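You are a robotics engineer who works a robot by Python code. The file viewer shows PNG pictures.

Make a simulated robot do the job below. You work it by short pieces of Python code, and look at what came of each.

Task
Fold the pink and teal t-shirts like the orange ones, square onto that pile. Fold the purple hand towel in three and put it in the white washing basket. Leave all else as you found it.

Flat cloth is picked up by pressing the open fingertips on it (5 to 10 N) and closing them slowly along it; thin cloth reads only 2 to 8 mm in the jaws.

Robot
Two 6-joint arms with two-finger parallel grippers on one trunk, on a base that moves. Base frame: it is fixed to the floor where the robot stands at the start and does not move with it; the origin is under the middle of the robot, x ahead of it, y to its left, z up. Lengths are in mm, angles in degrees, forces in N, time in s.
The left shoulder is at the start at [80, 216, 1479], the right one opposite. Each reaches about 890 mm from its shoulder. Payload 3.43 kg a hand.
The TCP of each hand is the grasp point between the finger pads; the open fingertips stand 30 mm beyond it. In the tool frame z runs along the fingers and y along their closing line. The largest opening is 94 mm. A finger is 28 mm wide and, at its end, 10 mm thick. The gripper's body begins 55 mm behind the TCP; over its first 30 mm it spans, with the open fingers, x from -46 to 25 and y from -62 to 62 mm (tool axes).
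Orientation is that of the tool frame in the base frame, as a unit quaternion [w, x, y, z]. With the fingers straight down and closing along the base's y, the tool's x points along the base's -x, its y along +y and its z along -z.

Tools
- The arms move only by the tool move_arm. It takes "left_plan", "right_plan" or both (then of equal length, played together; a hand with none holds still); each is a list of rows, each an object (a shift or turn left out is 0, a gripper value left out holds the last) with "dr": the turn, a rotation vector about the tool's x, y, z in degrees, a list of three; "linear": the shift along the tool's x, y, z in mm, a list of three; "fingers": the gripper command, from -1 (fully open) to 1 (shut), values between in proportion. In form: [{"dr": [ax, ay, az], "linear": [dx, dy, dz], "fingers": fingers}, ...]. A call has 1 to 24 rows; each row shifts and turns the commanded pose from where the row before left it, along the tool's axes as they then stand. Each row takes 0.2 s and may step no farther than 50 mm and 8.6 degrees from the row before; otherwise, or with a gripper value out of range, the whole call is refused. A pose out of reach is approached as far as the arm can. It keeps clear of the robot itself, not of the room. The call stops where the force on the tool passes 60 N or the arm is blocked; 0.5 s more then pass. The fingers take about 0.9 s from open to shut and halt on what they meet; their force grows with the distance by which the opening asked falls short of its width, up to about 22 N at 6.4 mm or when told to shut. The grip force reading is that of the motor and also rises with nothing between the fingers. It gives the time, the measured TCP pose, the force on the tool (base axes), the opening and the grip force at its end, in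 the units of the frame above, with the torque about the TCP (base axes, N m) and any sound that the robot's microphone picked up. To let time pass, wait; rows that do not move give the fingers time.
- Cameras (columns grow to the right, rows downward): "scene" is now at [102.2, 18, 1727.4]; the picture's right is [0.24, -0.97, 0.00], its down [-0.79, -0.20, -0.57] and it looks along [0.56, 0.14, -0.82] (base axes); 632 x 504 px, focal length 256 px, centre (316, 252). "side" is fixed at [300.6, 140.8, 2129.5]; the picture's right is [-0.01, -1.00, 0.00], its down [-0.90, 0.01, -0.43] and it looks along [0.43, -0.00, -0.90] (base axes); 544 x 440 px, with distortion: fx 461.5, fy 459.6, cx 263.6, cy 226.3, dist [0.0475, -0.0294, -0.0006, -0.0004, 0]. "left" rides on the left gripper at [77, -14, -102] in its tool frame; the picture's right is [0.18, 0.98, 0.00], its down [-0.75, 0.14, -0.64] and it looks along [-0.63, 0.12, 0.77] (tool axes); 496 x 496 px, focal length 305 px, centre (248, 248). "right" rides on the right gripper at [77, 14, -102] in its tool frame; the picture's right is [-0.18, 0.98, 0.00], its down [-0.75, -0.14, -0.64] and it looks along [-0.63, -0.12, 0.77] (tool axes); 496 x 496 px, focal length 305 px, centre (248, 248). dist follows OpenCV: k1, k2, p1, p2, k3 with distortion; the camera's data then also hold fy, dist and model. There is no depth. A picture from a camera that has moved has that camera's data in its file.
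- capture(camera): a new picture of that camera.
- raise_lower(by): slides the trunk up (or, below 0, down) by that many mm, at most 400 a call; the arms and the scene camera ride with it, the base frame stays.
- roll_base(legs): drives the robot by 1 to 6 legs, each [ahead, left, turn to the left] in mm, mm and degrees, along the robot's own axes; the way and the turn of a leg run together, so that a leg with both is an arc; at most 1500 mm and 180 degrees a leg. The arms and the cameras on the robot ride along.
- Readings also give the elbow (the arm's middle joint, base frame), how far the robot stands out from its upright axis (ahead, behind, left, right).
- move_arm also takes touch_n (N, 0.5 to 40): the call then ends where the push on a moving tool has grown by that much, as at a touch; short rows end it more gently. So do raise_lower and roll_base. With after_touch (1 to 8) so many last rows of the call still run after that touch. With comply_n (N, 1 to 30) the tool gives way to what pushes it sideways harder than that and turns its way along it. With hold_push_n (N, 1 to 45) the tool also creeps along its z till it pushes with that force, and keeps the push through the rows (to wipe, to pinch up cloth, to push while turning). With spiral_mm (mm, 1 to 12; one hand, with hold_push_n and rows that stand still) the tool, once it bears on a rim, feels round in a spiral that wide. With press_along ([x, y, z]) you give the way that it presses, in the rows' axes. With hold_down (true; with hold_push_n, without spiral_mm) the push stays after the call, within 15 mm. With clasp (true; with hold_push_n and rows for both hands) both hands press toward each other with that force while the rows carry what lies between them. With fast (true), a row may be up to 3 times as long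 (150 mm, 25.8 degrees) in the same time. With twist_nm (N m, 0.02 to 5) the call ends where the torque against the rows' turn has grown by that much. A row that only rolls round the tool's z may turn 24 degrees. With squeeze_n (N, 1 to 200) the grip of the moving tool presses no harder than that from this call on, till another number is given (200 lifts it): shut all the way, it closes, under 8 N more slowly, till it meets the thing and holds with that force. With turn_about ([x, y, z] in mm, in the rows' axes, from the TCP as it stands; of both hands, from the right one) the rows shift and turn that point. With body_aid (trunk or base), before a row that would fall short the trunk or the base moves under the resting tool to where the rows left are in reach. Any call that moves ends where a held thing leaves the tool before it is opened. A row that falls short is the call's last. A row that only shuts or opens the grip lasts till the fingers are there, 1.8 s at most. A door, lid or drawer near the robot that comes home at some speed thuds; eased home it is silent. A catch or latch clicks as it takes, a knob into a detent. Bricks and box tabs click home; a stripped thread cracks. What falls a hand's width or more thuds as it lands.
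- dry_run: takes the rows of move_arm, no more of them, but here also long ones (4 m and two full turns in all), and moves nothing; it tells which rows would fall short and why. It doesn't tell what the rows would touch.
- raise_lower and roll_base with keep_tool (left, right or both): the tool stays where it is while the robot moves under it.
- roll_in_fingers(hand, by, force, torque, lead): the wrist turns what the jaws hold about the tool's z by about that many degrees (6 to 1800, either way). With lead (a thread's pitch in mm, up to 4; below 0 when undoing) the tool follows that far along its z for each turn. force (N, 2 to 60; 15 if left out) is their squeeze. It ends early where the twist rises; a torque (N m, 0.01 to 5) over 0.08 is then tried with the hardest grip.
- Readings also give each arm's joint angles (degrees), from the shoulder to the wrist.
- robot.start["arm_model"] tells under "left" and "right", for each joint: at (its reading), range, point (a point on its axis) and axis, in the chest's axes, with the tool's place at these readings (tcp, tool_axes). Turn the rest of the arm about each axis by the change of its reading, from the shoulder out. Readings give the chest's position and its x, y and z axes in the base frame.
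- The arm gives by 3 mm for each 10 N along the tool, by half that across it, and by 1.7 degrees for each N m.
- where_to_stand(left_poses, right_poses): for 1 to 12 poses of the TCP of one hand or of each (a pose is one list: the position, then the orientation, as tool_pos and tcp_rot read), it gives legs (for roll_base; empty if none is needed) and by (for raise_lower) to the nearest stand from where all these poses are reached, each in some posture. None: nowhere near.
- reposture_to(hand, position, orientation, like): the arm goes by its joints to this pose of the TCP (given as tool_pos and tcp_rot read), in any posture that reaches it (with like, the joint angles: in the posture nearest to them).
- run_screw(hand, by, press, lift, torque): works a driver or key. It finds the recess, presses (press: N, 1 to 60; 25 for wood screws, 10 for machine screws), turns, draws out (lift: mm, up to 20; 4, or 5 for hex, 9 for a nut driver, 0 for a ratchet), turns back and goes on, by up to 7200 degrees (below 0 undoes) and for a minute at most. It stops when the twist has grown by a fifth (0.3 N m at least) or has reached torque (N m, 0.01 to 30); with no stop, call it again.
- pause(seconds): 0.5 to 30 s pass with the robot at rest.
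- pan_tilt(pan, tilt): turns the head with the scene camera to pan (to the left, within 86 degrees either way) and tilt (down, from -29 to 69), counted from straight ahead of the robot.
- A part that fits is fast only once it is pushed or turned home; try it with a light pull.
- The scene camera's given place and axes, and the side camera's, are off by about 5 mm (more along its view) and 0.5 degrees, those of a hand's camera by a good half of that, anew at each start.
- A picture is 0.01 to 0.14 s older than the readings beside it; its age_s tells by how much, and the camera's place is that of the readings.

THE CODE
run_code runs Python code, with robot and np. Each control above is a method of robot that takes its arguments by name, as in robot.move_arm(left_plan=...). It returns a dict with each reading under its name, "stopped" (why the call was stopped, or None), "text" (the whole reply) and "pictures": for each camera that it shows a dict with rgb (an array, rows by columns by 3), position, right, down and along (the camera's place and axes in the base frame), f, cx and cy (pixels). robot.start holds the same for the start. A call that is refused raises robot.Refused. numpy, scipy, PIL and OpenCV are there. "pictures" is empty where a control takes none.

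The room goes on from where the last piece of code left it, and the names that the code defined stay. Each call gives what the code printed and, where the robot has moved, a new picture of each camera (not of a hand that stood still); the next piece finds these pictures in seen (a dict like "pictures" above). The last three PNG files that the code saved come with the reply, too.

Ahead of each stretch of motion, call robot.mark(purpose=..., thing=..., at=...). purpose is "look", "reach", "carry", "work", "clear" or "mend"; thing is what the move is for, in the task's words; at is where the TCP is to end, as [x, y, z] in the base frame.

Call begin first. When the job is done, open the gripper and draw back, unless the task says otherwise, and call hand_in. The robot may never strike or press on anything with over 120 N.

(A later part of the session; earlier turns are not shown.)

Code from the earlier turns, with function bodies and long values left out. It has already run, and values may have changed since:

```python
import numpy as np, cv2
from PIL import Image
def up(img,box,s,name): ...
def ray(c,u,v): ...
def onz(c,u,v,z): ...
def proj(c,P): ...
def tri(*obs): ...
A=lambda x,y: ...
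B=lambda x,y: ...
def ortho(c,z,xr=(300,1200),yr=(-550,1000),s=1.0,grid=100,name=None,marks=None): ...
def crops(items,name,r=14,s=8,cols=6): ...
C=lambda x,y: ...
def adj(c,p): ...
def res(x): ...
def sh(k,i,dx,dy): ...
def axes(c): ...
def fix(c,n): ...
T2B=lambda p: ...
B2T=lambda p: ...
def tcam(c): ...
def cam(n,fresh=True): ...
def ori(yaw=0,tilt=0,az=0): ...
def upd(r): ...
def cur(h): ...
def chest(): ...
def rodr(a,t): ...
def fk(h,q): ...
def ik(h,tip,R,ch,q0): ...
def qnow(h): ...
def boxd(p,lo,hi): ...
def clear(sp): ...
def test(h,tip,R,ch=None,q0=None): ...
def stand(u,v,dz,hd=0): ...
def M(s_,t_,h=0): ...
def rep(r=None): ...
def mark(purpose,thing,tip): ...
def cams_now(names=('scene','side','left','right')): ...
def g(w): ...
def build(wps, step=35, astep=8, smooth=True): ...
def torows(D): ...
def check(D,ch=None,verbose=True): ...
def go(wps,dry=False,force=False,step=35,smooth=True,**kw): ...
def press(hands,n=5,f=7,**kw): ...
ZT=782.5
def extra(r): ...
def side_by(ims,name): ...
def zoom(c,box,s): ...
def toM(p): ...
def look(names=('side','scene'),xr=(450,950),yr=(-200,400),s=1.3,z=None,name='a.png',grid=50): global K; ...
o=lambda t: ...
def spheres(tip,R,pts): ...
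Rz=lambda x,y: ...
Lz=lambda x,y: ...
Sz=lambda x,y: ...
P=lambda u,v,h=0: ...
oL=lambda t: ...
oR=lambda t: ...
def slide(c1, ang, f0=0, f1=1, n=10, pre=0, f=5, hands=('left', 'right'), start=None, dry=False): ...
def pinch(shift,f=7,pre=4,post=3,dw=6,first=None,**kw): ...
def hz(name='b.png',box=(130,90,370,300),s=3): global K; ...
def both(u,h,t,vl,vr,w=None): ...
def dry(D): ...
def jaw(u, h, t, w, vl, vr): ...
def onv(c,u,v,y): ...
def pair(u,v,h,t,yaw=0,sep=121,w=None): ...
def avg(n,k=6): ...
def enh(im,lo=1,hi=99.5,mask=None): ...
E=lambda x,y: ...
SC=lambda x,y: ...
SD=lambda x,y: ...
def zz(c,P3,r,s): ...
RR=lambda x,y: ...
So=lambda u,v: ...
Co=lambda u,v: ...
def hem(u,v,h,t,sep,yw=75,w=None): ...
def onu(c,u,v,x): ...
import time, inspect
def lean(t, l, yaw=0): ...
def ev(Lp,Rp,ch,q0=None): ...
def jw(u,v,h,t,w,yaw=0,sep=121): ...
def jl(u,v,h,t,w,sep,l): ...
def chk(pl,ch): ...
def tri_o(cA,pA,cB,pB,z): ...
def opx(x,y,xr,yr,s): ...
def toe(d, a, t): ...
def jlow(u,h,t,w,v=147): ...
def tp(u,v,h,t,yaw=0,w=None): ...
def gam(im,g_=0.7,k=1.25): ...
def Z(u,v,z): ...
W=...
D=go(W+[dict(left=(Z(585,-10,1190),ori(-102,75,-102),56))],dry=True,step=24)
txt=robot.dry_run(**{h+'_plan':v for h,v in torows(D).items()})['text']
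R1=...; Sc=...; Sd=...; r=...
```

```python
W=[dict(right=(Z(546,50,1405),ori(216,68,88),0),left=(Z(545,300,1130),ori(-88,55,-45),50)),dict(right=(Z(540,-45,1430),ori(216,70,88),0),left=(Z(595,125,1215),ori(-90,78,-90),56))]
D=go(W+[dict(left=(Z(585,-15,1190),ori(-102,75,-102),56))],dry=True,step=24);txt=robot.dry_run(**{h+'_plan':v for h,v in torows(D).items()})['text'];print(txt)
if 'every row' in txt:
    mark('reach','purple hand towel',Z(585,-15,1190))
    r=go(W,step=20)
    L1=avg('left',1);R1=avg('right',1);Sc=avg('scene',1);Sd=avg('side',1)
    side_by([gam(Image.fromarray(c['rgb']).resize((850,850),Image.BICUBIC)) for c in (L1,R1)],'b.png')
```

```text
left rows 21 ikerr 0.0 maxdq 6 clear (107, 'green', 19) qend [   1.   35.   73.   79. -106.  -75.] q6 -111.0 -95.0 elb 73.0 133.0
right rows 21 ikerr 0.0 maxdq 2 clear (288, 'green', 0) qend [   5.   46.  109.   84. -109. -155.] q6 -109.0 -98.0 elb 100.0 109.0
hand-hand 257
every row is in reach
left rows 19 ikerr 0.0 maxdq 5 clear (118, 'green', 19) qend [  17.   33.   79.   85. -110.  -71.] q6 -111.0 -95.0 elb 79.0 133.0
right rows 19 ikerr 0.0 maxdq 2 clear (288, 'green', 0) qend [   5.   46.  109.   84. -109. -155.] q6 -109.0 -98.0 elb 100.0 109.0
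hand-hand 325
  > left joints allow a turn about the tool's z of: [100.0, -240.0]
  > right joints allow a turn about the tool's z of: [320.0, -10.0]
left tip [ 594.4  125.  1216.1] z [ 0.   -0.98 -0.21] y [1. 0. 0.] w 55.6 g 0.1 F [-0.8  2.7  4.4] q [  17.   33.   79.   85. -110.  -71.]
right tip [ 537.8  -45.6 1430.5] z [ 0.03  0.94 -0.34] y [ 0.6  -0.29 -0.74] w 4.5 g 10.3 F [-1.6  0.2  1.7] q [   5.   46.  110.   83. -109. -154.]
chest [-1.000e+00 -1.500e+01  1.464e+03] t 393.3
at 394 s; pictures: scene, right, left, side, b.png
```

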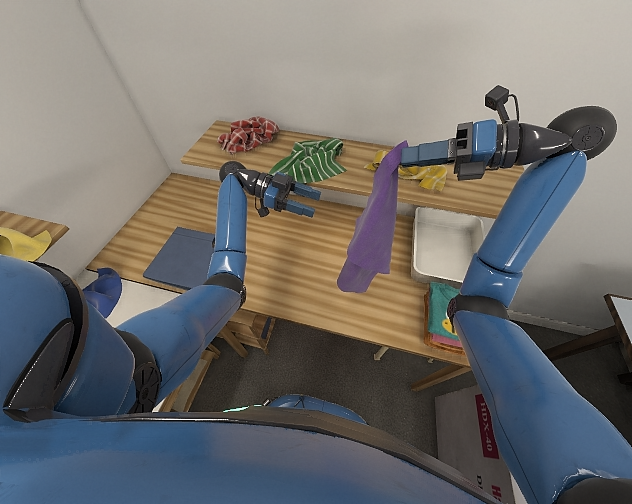

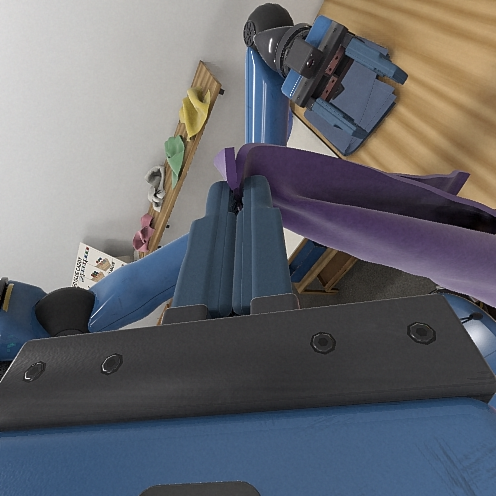

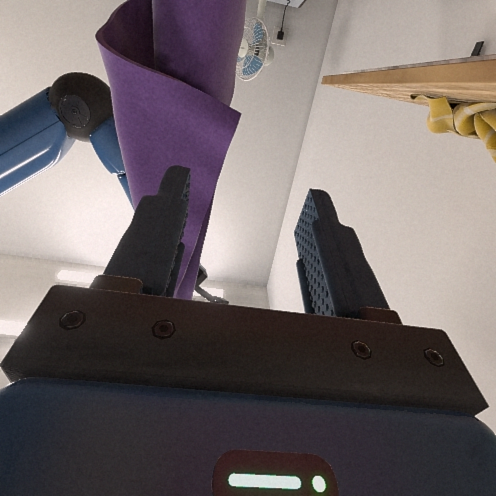

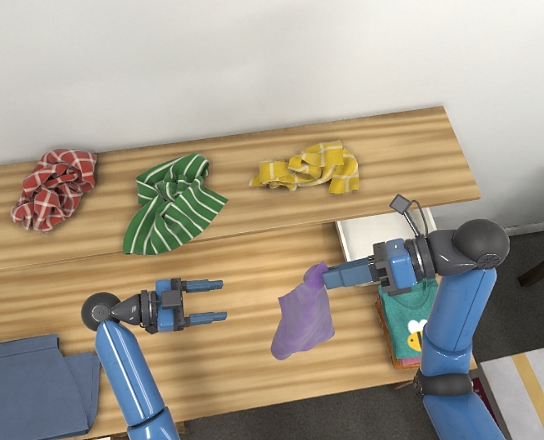

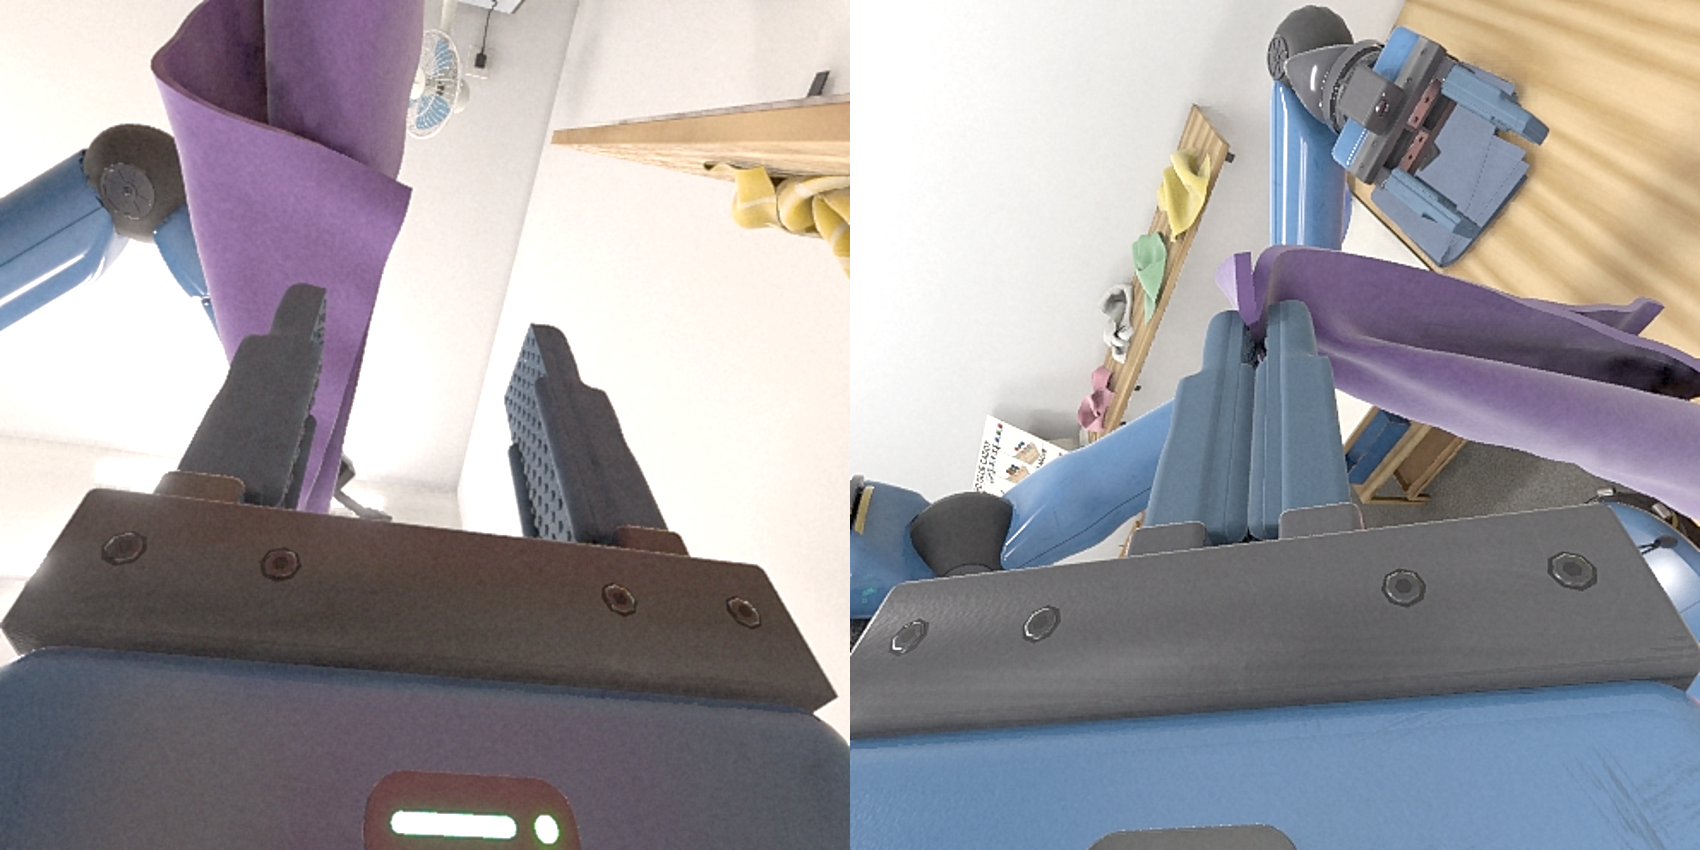

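```python
L1=avg('left',1);Sd=avg('side',1);R1=avg('right',1);Sc=avg('scene',1)
side_by([gam(zoom(L1,(80,0,280,220),4)),gam(zoom(Sd,(260,255,345,365),8))],'a.png')
side_by([gam(zoom(R1,(346,130,496,260),6)),gam(zoom(Sc,(325,135,425,300),4.7))],'b.png')
```

```text
at 398 s; pictures: a.png, b.png
```

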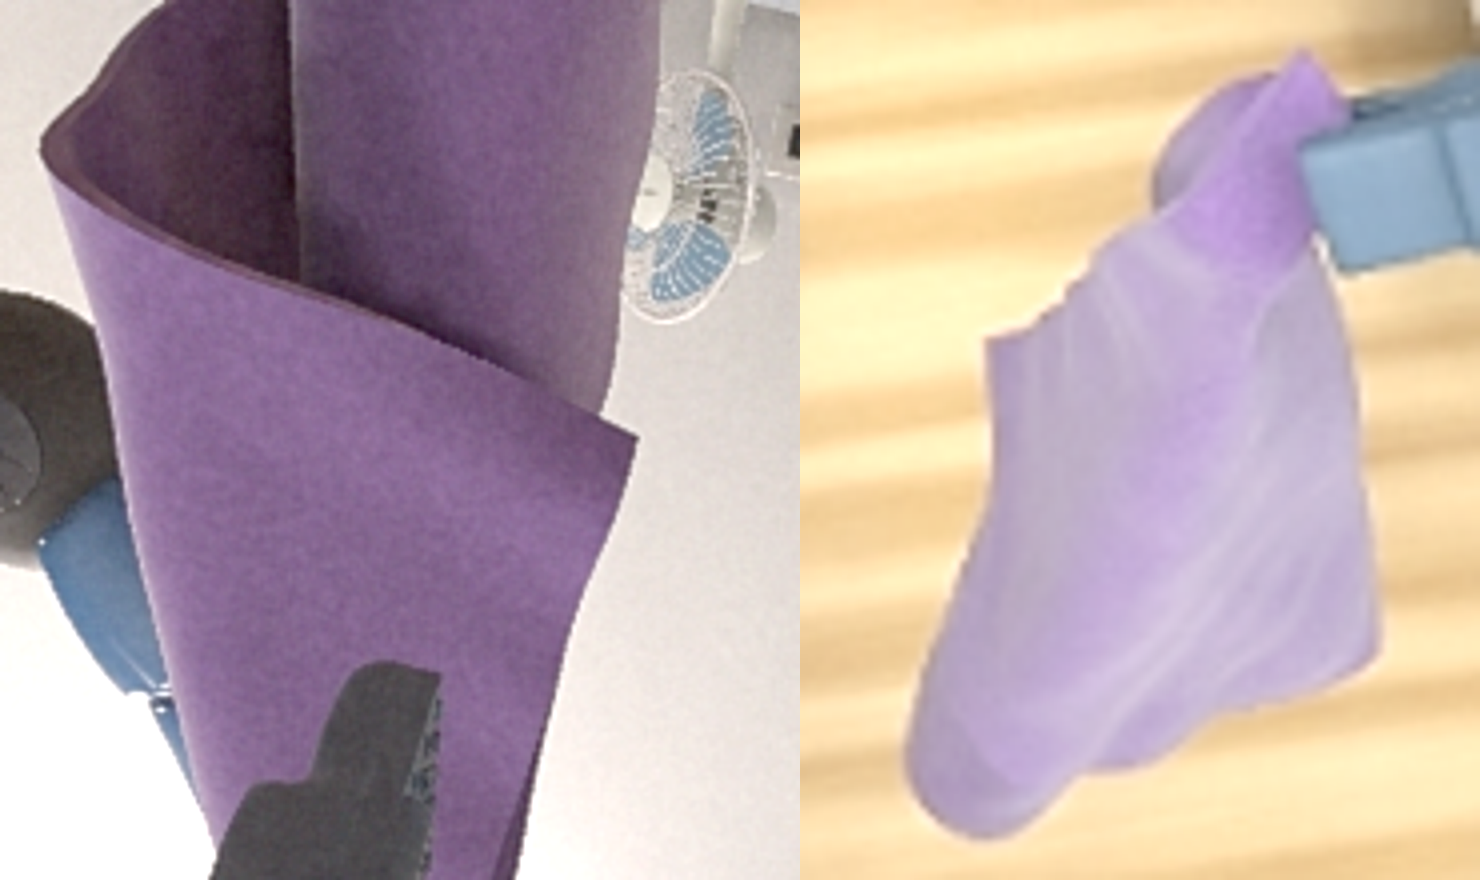

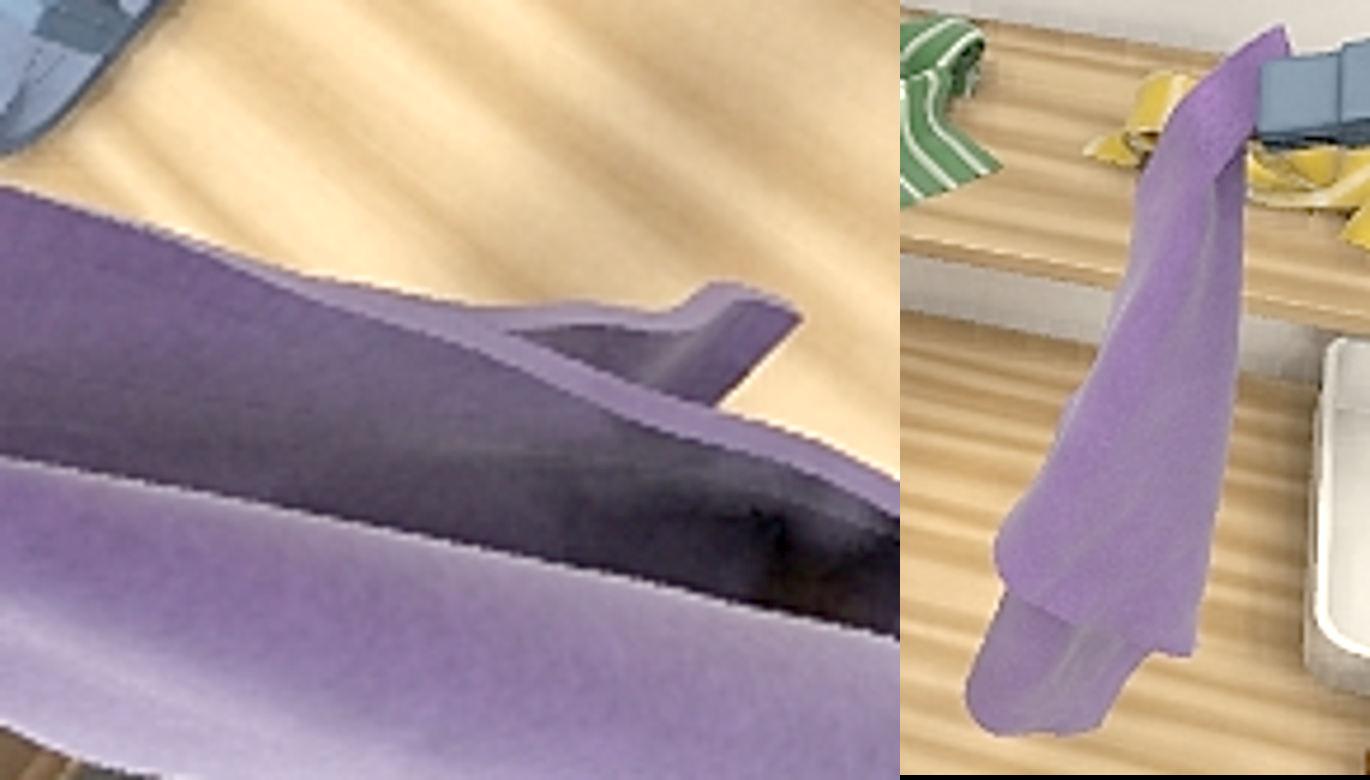

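```python
def curve3(cA,ptsA,cB,polyB):
    # for each pixel in A find the point on polyline B with least ray gap
    pb=np.array(polyB,float);t=np.linspace(0,len(pb)-1,200);pb=np.stack([np.interp(t,np.arange(len(pb)),pb[:,i]) for i in(0,1)],1);out=[]
    for a in ptsA:
        res_=[tri((cA,*a),(cB,*b)) for b in pb];j=int(np.argmin([x[1][0] for x in res_]));out.append(res_[j][0]);print(res_[j][0].round(),res_[j][1])
    return np.array(out)
fl=lambda x,y:(80+x/4,y/4);fs=lambda x,y:(260+(x-800)/8,255+y/8)
Bp,e=tri((L1,*fl(638,437)),(Sd,*fs(986,339)));print('B',Bp.round(1),e,np.linalg.norm(Bp-cur('right')[0]))
print(tri((L1,*fl(638,437)),(R1,346+790/6,130+310/6)))
print('long edge');E1=curve3(L1,[fl(560,395),fl(450,345),fl(300,285),fl(150,232),fl(60,180)],Sd,[fs(*p) for p in[(986,339),(994,420),(992,500),(965,565),(935,630),(912,700),(905,750)]])
print('short edge');E2=curve3(L1,[fl(615,530),fl(575,625),fl(545,740)],Sd,[fs(*p) for p in[(986,339),(1030,330),(1070,290),(1110,240),(1160,212)]])
```

```text
B [5.8790e+02 4.0000e-01 1.1835e+03] [0.9, 0.9] 256.20778785183217
(array([ 587.5,   -1.3, 1183.3]), [0.4, 0.4])
long edge
[ 570.    2. 1178.] [0.1, 0.1]
[ 549.    6. 1173.] [0.1, 0.1]
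[ 524.   22. 1168.] [0.1, 0.1]
[ 503.   35. 1165.] [0.1, 0.1]
[ 491.   39. 1160.] [0.1, 0.1]
short edge
[ 585.  -12. 1203.] [0.0, 0.0]
[ 580.  -10. 1224.] [0.0, 0.0]
[ 576.  -13. 1252.] [0.0, 0.0]
at 398 s; pictures: none, as the robot has not moved
```

```python
W=[dict(right=(Z(522,60,1385),ori(216,70,88),0),left=(Z(540,290,1140),ori(-88,58,-50),50)),
   dict(right=(Z(505,135,1300),ori(214,68,88),0),left=(Z(480,370,1040),ori(-90,38,-15),40)),
   dict(right=(Z(503,105,1205),ori(208,64,86),0),left=(Z(478,372,1020),ori(-90,34,-15),38)),
   dict(right=(Z(502,20,1070),ori(196,58,84),0),left=(Z(480,360,990),ori(-90,30,-25),36)),
   dict(right=(Z(500,-85,960),ori(178,52,80),0),left=(Z(490,310,950),ori(-90,26,-40),36)),
   dict(right=(Z(498,-155,895),ori(162,48,74),0),left=(Z(500,240,915),ori(-90,22,-60),36))]
D=go(W,dry=True,step=32);dry(D)
```

```text
left rows 28 ikerr 0.0 maxdq 7 clear (120, 'green', 0) qend [  17.    6.   95.   22.  -95. -104.] q6 -111.0 -94.0 elb 79.0 119.0
right rows 28 ikerr 29.0 maxdq 3 clear (118, 'table', 28) qend [  14.    5.   82.   48.  -86. -172.] q6 -109.0 -86.0 elb 82.0 113.0
hand-hand 308
right hand would fall short: row 10, 11, 12, 13, 14 (row 10: joint 6 at its end (1 is at the shoulder); short by 66.0 mm and 5.0 degrees; another posture of the arm reaches the last pose; with body_aid the robot looks for a place from which the rows are in reach)
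at 398 s; pictures: scene, side
```

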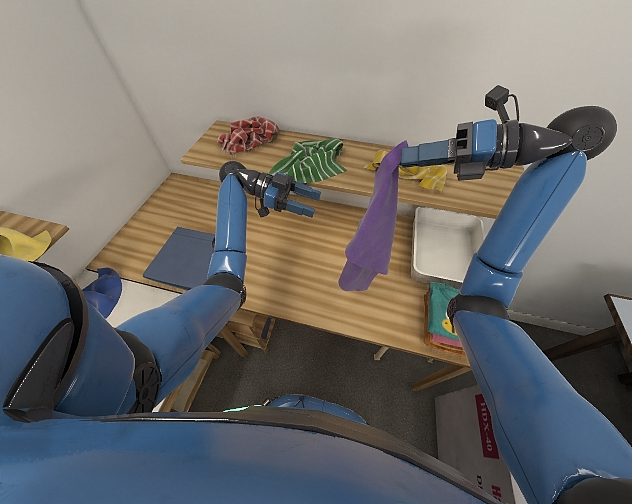

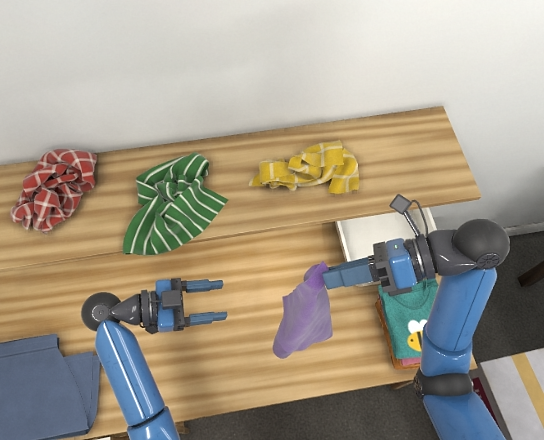

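```python
for w,yw in zip(W,(214,206,196,181,163,148)):
    p,R,ww=w['right'];z=R.apply([0,0,1]);w['right']=(p,ori(yw,np.degrees(np.arccos(-z[2])),np.degrees(np.arctan2(z[1],z[0]))),0)
D=go(W,dry=True,step=32);rows=torows(D);txt=robot.dry_run(**{h+'_plan':v[:24] for h,v in rows.items()})['text'];print(txt);dry(D)
if 'every row' in txt:
    mark('carry','purple hand towel',Z(498,-155,895))
    r=go(W,step=32)
    L1=avg('left',2);R1=avg('right',2);Sc=avg('scene',3);Sd=avg('side',3)
    side_by([ortho(c,ZT+10,xr=(380,700),yr=(-220,340),s=1.6,grid=20) for c in (Sd,Sc)],'a.png')
    side_by([gam(Image.fromarray(c['rgb']).resize((850,850),Image.BICUBIC)) for c in (L1,R1)],'b.png')
```

```text
left rows 28 ikerr 0.0 maxdq 7 clear (120, 'green', 0) qend [  17.    6.   95.   22.  -95. -104.] q6 -111.0 -94.0 elb 79.0 119.0
right rows 28 ikerr 0.0 maxdq 3 clear (121, 'table', 28) qend [  14.    5.   82.   48.  -86. -165.] q6 -109.0 -86.0 elb 82.0 113.0
hand-hand 312
every row is in reach
every row is in reach
left rows 28 ikerr 0.0 maxdq 7 clear (120, 'green', 0) qend [  17.    6.   95.   22.  -95. -104.] q6 -111.0 -94.0 elb 79.0 119.0
right rows 28 ikerr 0.0 maxdq 3 clear (121, 'table', 28) qend [  14.    5.   82.   48.  -86. -165.] q6 -109.0 -86.0 elb 82.0 113.0
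hand-hand 312
  > left joints allow a turn about the tool's z of: [60.0, -270.0]
  > right joints allow a turn about the tool's z of: [330.0, 0.0]
left tip [500.  240.8 915.5] z [ 0.19 -0.32 -0.93] y [0.98 0.03 0.19] w 37.1 g 0.1 F [0.3 0.7 3.2] q [  17.    6.   95.   21.  -95. -104.]
right tip [ 501.1 -154.7  895.1] z [ 0.21  0.71 -0.67] y [-0.44 -0.55 -0.71] w 4.5 g 10.3 F [-1.7 -0.4  1.5] q [  14.    5.   82.   48.  -86. -165.]
chest [-1.000e+00 -1.500e+01  1.464e+03] t 405.6
at 406 s; pictures: scene, right, left, side, a.png, b.png
```

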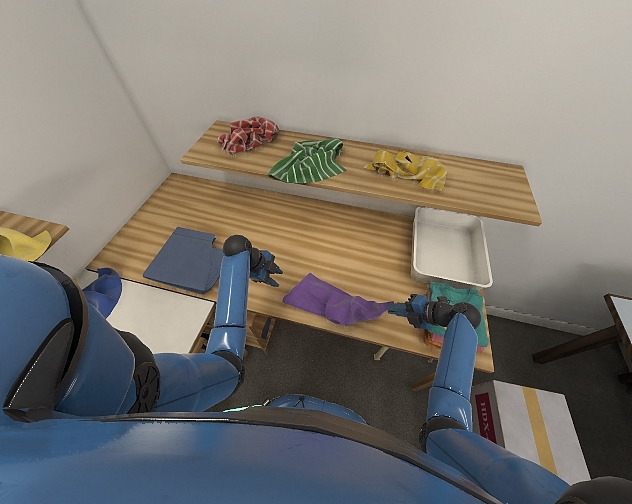

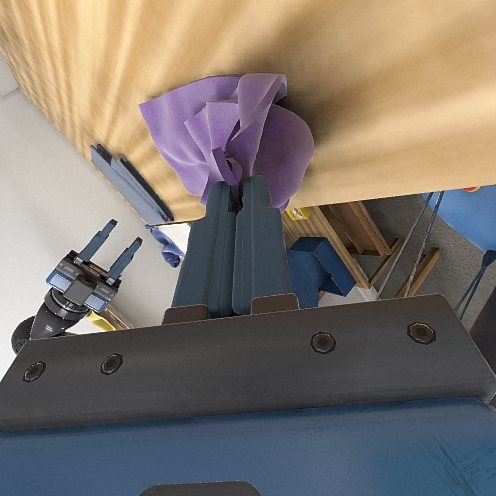

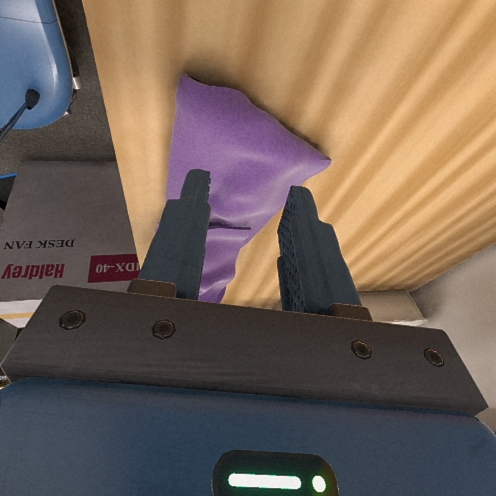

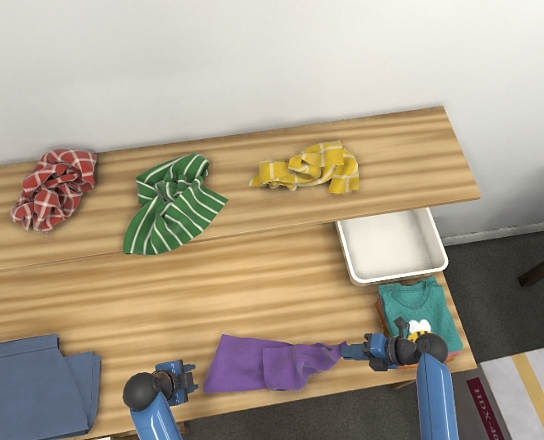

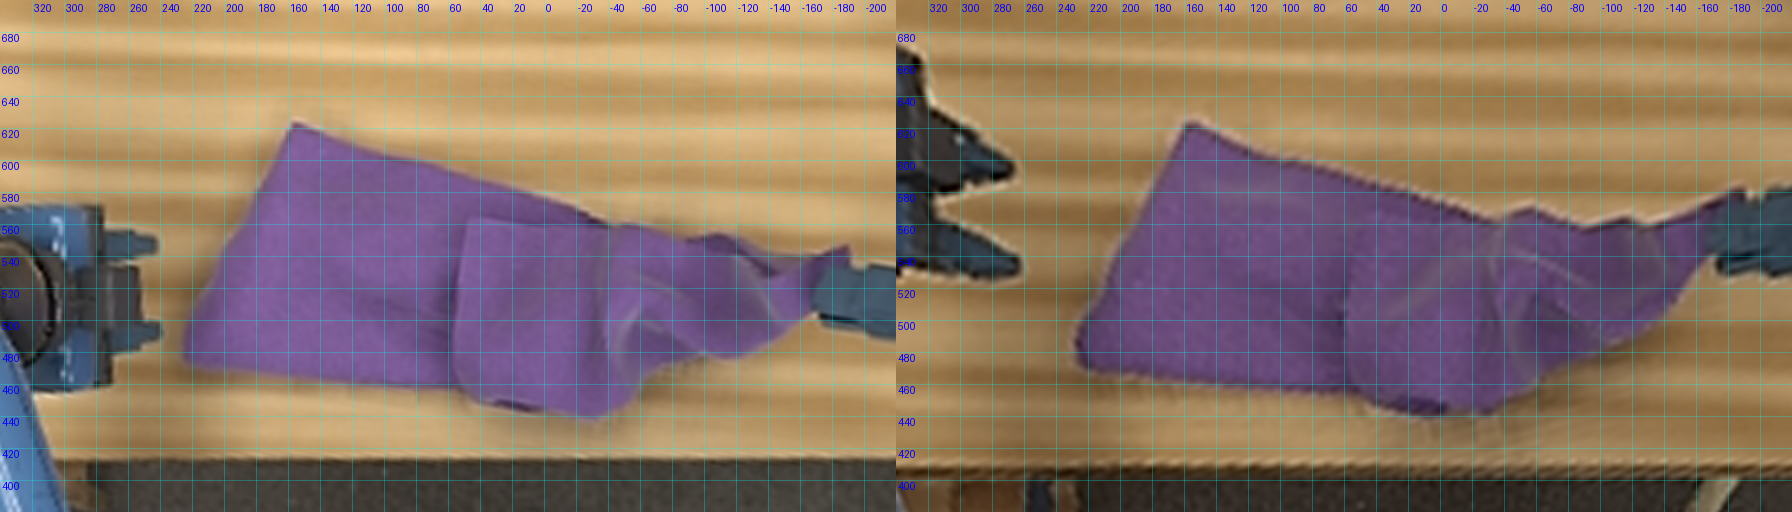

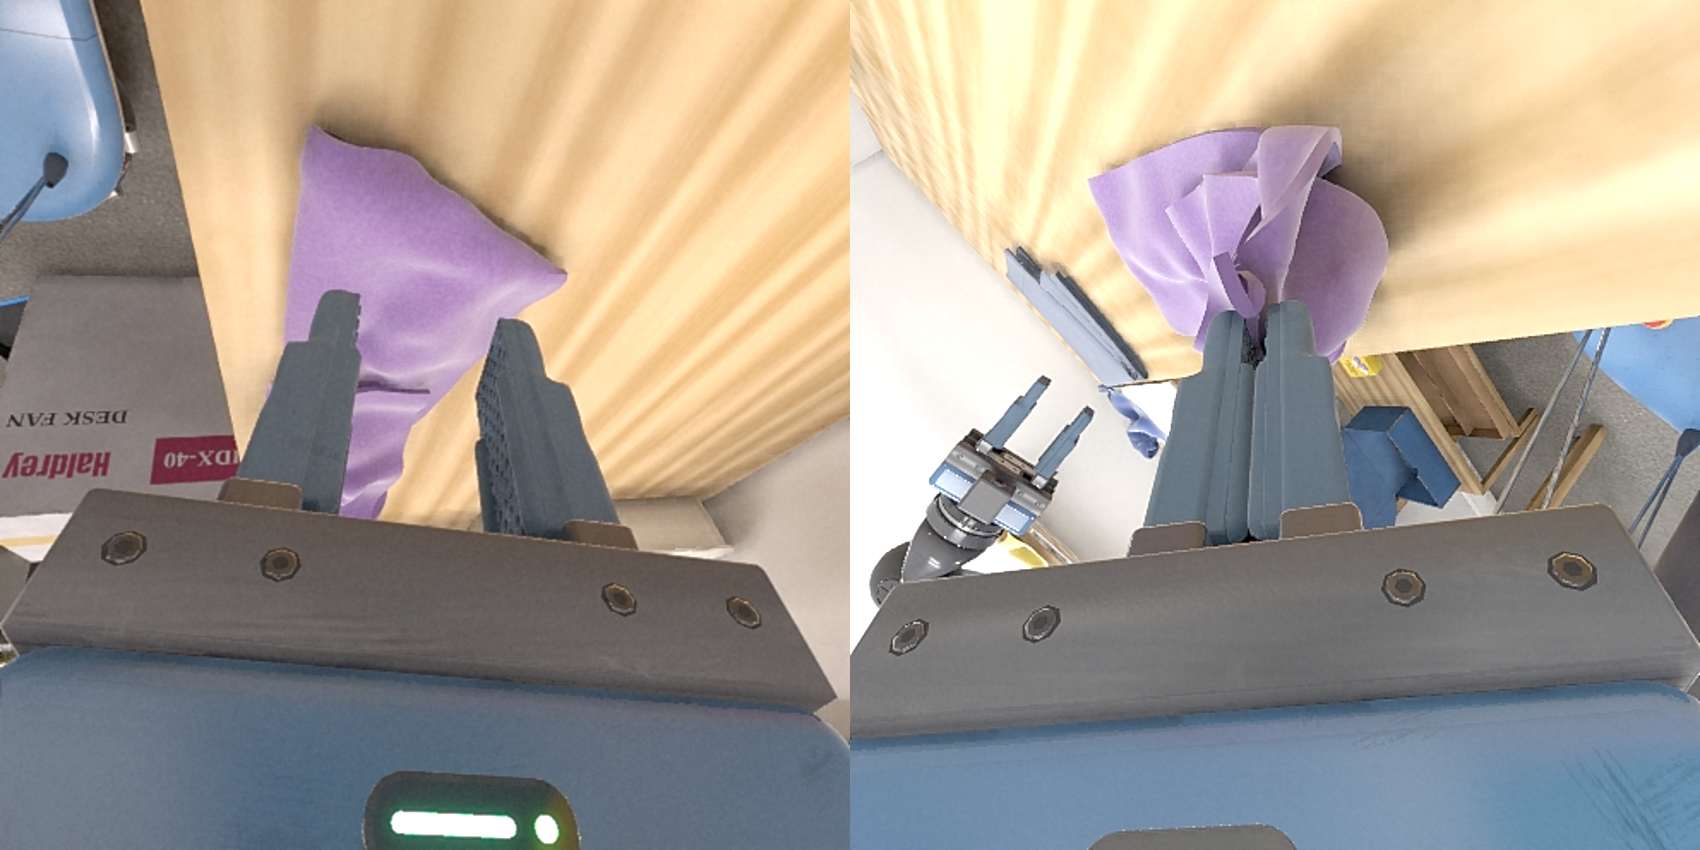

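```python
L1=avg('left',6);R1=avg('right',6);Sd=avg('side',8)
side_by([gam(zoom(L1,(190,190,290,290),8),.8,1.1),gam(zoom(R1,(160,70,300,210),5.7),.8,1.1)],'b.png')
gam(zoom(Sd,(235,325,345,400),10),.8,1.1).save('a.png')
```

```text
at 406 s; pictures: b.png, a.png
```

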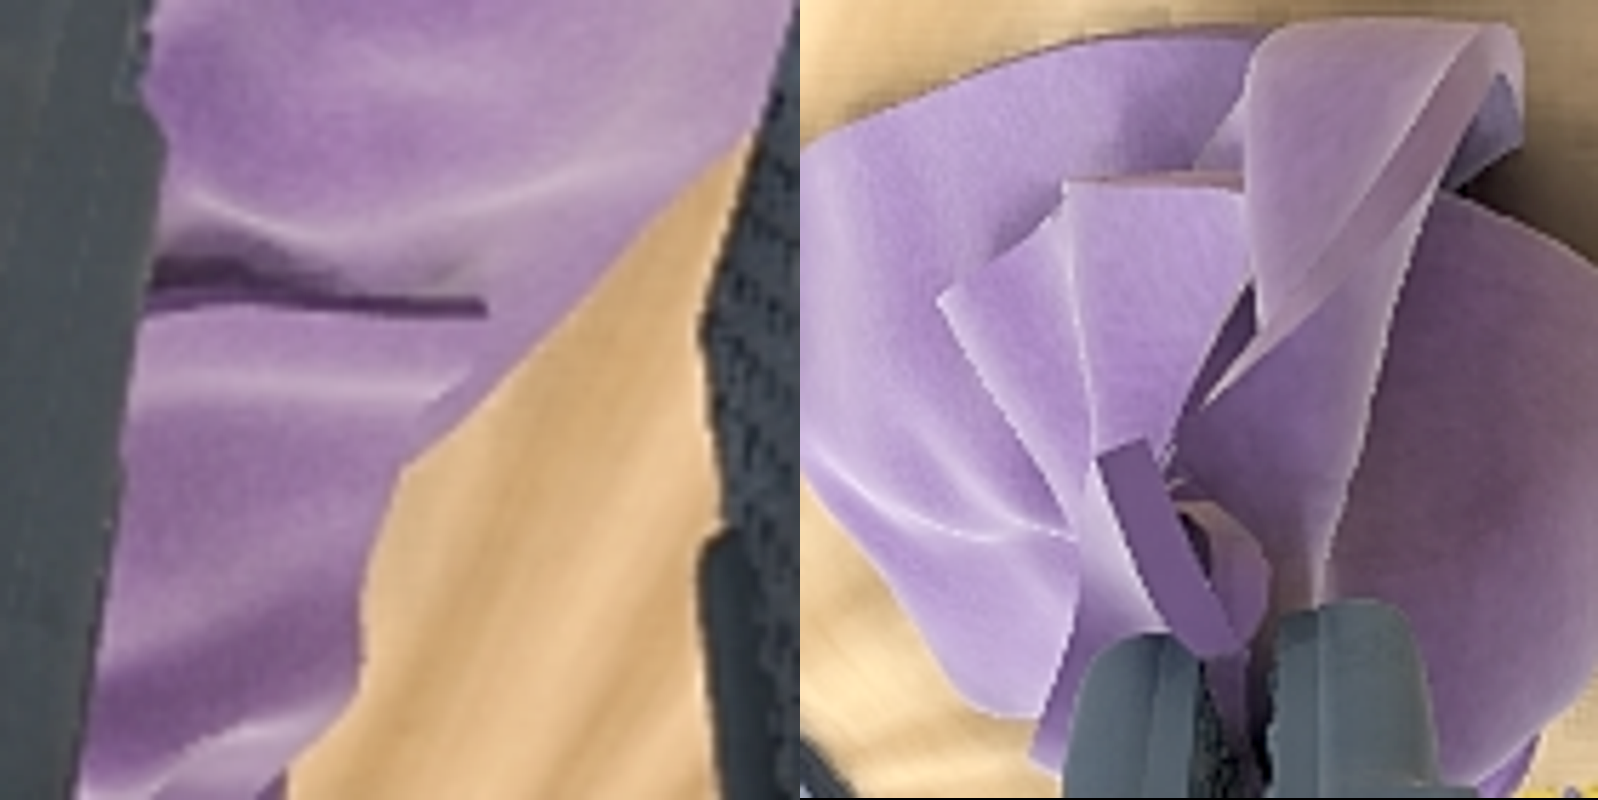

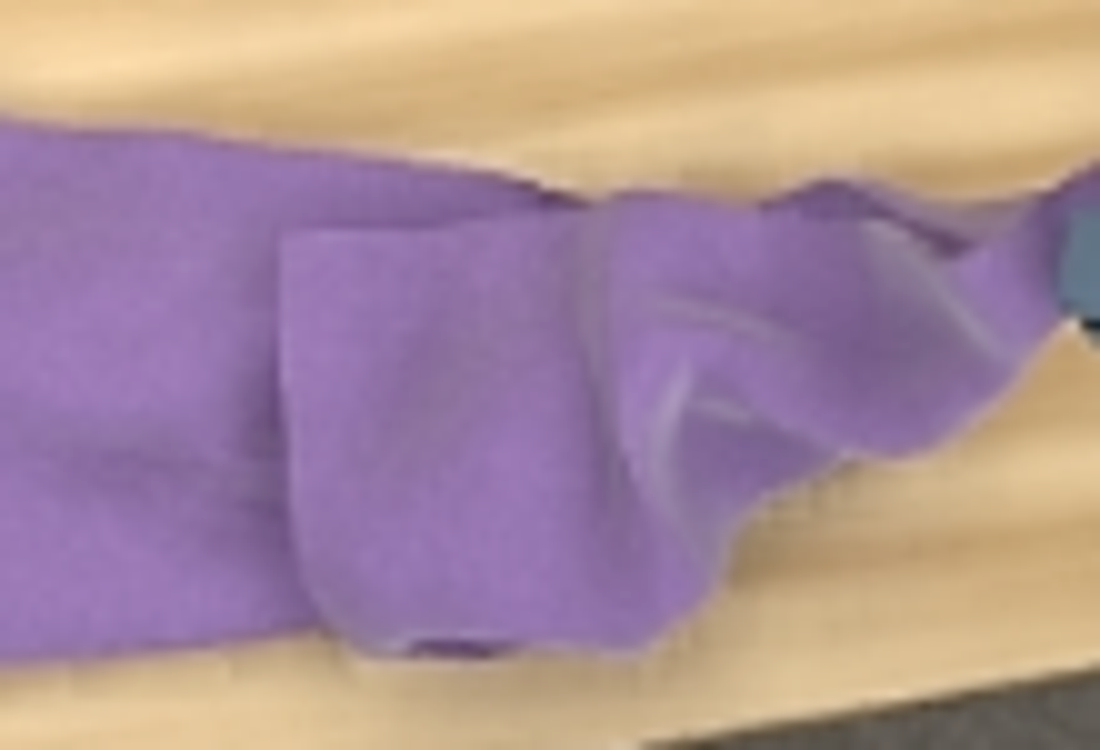

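```python
fl=lambda x,y:(190+x/8,190+y/8);fr_=lambda x,y:(160+(x-800)/5.7,70+y/5.7);fs=lambda x,y:(235+x/10,325+y/10)
for nm,o in [('L-R',((L1,*fl(486,316)),(R1,*fr_(942,298)))),('L-S',((L1,*fl(486,316)),(Sd,*fs(280,235)))),('R-S',((R1,*fr_(942,298)),(Sd,*fs(280,235))))]:
    p,e=tri(*o);print(nm,(p-[0,0,ZT]).round(1),e)
print('long edge');E1=curve3(L1,[fl(400,314),fl(300,310),fl(220,305),fl(150,315)],Sd,[fs(*p) for p in[(280,235),(280,350),(292,480),(305,580),(350,650)]])
print('short edge');E2=curve3(R1,[fr_(990,262),fr_(1060,205),fr_(1070,183),fr_(1240,172)],Sd,[fs(*p) for p in[(280,235),(420,230),(520,212),(600,205),(650,190),(760,205),(860,215)]])
print('lower far edge');E3=curve3(R1,[fr_(810,145),fr_(950,80),fr_(1100,35),fr_(1250,32)],Sd,[fs(*p) for p in[(-130,110),(0,118),(190,132),(450,160),(590,200)]])
```

```text
L-R [560.8  47.7  22.9] [2.1, 2.1]
L-S [559.8  46.7  21.7] [0.7, 0.7]
R-S [561.4  46.9  23.8] [1.3, 1.3]
long edge
[545.  50. 806.] [0.0, 0.0]
[529.  52. 807.] [0.2, 0.2]
[516.  53. 807.] [0.0, 0.0]
[505.  54. 809.] [0.1, 0.1]
short edge
[562.  46. 794.] [0.1, 0.1]
[562.  27. 785.] [0.0, 0.0]
[564.  34. 777.] [0.0, 0.0]
[543. -88. 824.] [0.0, 0.0]
lower far edge
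[609. 111. 781.] [0.0, 0.0]
[592.  43. 780.] [0.0, 0.0]
[575. -11. 781.] [0.1, 0.1]
[560. -44. 780.] [0.7, 0.7]
at 406 s; pictures: none, as the robot has not moved
```

```python
RB=ori(-15,52,-105)
p,R=cur('right')
W=[dict(left=(P(448,105,70),RB,34),right=(p,ori(130,46,68),0))]
D=go(W,dry=True);txt=robot.dry_run(**{h+'_plan':v for h,v in torows(D).items()})['text'];print(txt)
c0,cR=chest();print(ev((P(545,45,20),RB),(p,ori(130,46,68)),(c0+[100,0,0],cR),{h:(np.array([0,10,60,50,-90,10.]) if h=='left' else qnow(h)) for h in('left','right')}))
if 'every row' in txt:
    mark('reach','purple hand towel',P(545,35,28))
    r=go(W)
    r=upd(robot.roll_base(legs=[[100,0,0]],keep_tool='right'));extra(r);rep(r)
    L1=avg('left',4);Sd=avg('side',4)
    gam(Image.fromarray(L1['rgb']).resize((1000,1000),Image.BICUBIC),.8,1.1).save('a.png')
```

```text
left rows 12 ikerr 0.0 maxdq 7 clear (67, 'table', 12) qend [ 11.  16.  57.  46. -99. -30.] q6 -103.0 -95.0 elb 57.0 95.0
right rows 12 ikerr 0.0 maxdq 2 clear (121, 'table', 0) qend [  13.    2.   86.   46.  -82. -147.] q6 -86.0 -82.0 elb 82.0 86.0
hand-hand 297
every row is in reach
({'left': (array([  3.,  20.,  41.,  49., -85., -34.]), np.float64(0.0), (17, 'table'), array([ 335.,  210., 1136.])), 'right': (array([  17.,  -13.,  102.,   46.,  -86., -150.]), np.float64(0.0), (129, 'table'), array([ 136., -217., 1103.]))}, 258)
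left rows 12 ikerr 0.0 maxdq 7 clear (67, 'table', 12) qend [ 11.  16.  57.  46. -99. -30.] q6 -103.0 -95.0 elb 57.0 95.0
right rows 12 ikerr 0.0 maxdq 2 clear (121, 'table', 0) qend [  13.    2.   86.   46.  -82. -147.] q6 -86.0 -82.0 elb 82.0 86.0
hand-hand 297
  > left joints allow a turn about the tool's z of: [140.0, -200.0]
  > right joints allow a turn about the tool's z of: [310.0, -20.0]
left tip [447.4 105.3 853.3] z [-0.21 -0.76 -0.61] y [ 0.16  0.59 -0.79] w 33.9 g 0.0 F [-0.3  3.   4.7] q [ 11.  15.  58.  46. -99. -29.]
right tip [ 501.1 -154.2  895. ] z [ 0.27  0.67 -0.69] y [-0.67 -0.39 -0.64] w 4.5 g 10.7 F [-1.1  0.7  0.2] q [  13.    2.   86.   46.  -82. -146.]
chest [-1.000e+00 -1.400e+01  1.464e+03] t 408.5
left tip [544.6 106.3 853. ] z [-0.21 -0.76 -0.61] y [ 0.16  0.59 -0.79] w 33.9 g 0.1 F [-0.8  2.6  2.4] q [ 11.  15.  58.  46. -99. -30.]
right tip [ 498.5 -153.8  894.4] z [ 0.27  0.67 -0.7 ] y [-0.67 -0.39 -0.63] w 4.5 g 10.6 F [-0.8  0.6  1.9] q [  18.  -13.  102.   46.  -86. -150.]
chest [  97.  -14. 1464.] t 411.1
at 411 s; pictures: scene, right, left, side, a.png
```

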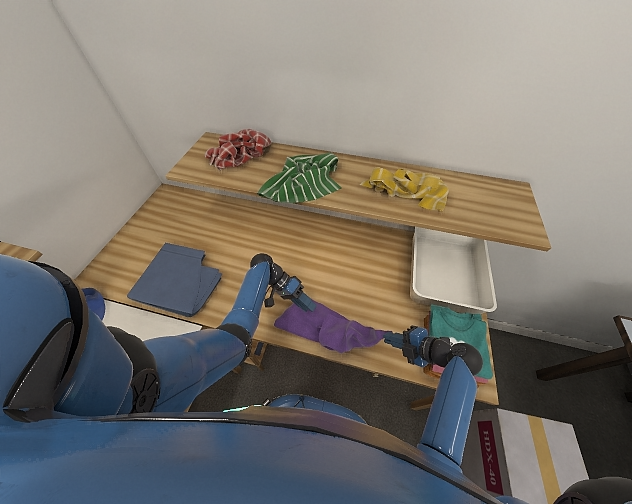

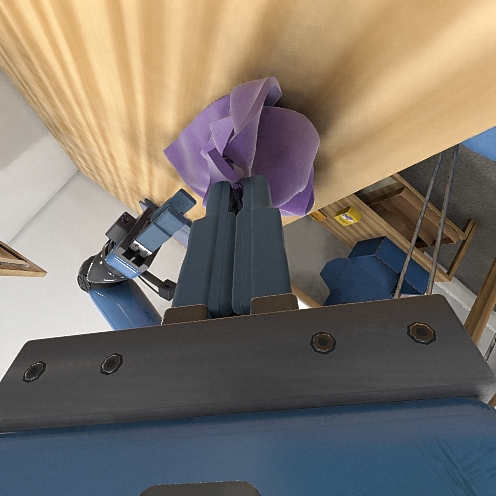

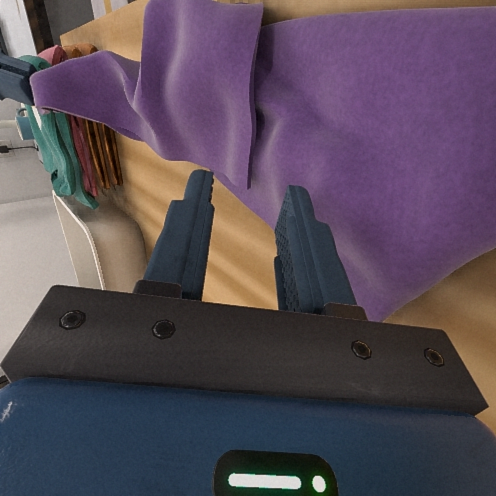

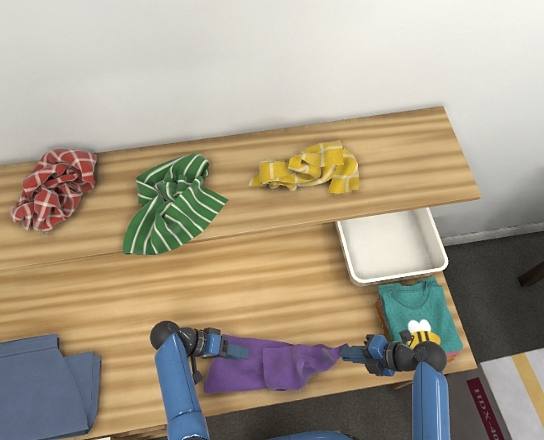

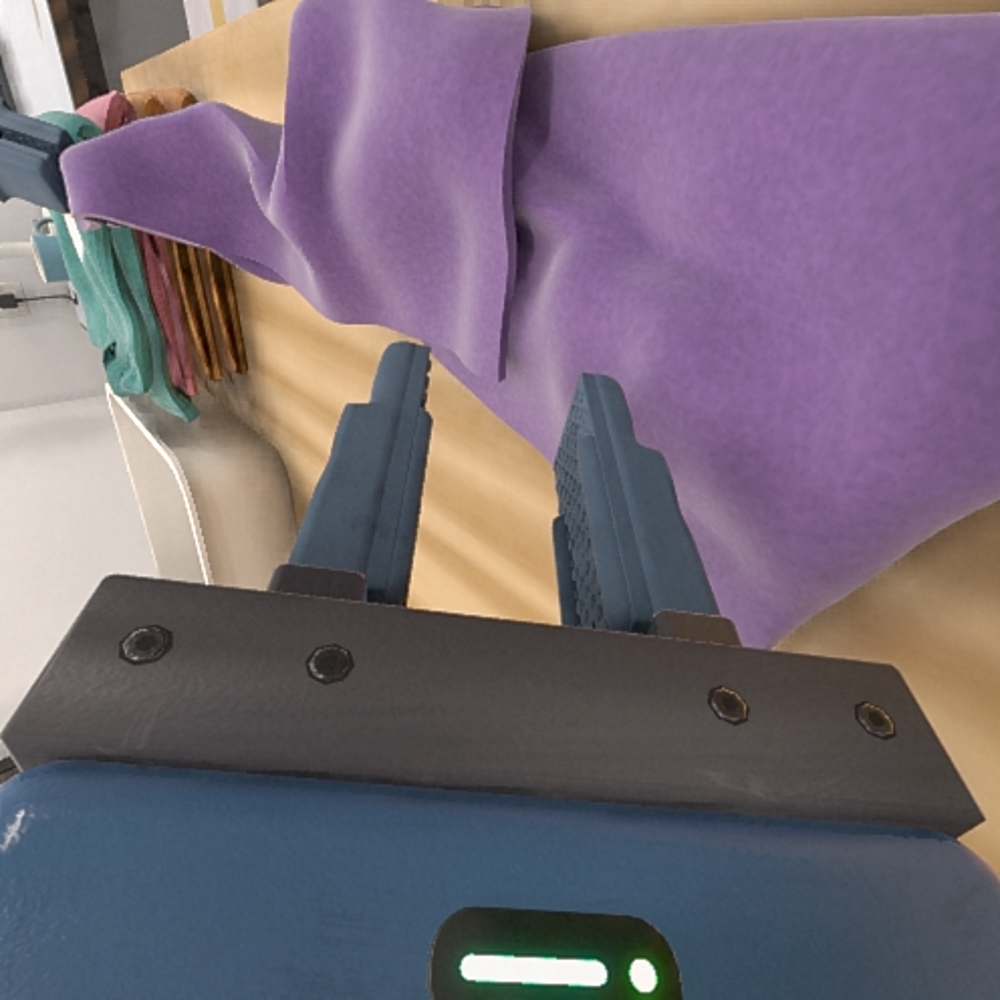

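```python
rep()
```

```text
left tip [544.6 106.3 853. ] z [-0.21 -0.76 -0.61] y [ 0.16  0.59 -0.79] w 33.9 g 0.1 F [-0.8  2.6  2.4] q [ 11.  15.  58.  46. -99. -30.]
right tip [ 498.5 -153.8  894.4] z [ 0.27  0.67 -0.7 ] y [-0.67 -0.39 -0.63] w 4.5 g 10.6 F [-0.8  0.6  1.9] q [  18.  -13.  102.   46.  -86. -150.]
chest [  97.  -14. 1464.] t 411.1
at 411 s; pictures: none, as the robot has not moved
```

```python
K=cams_now()
side_by([Image.fromarray(K['side']['rgb']).resize((1088,880),Image.BICUBIC)],'a.png')
side_by([zoom(avg('left'),(0,0,496,496),2)],'b.png')
side_by([ortho(K[n],ZT+10,xr=(380,800),yr=(-300,300),s=1.3,grid=50) for n in ('side','scene')],'c.png')
```

```text
at 411 s; pictures: a.png, b.png, c.png
```

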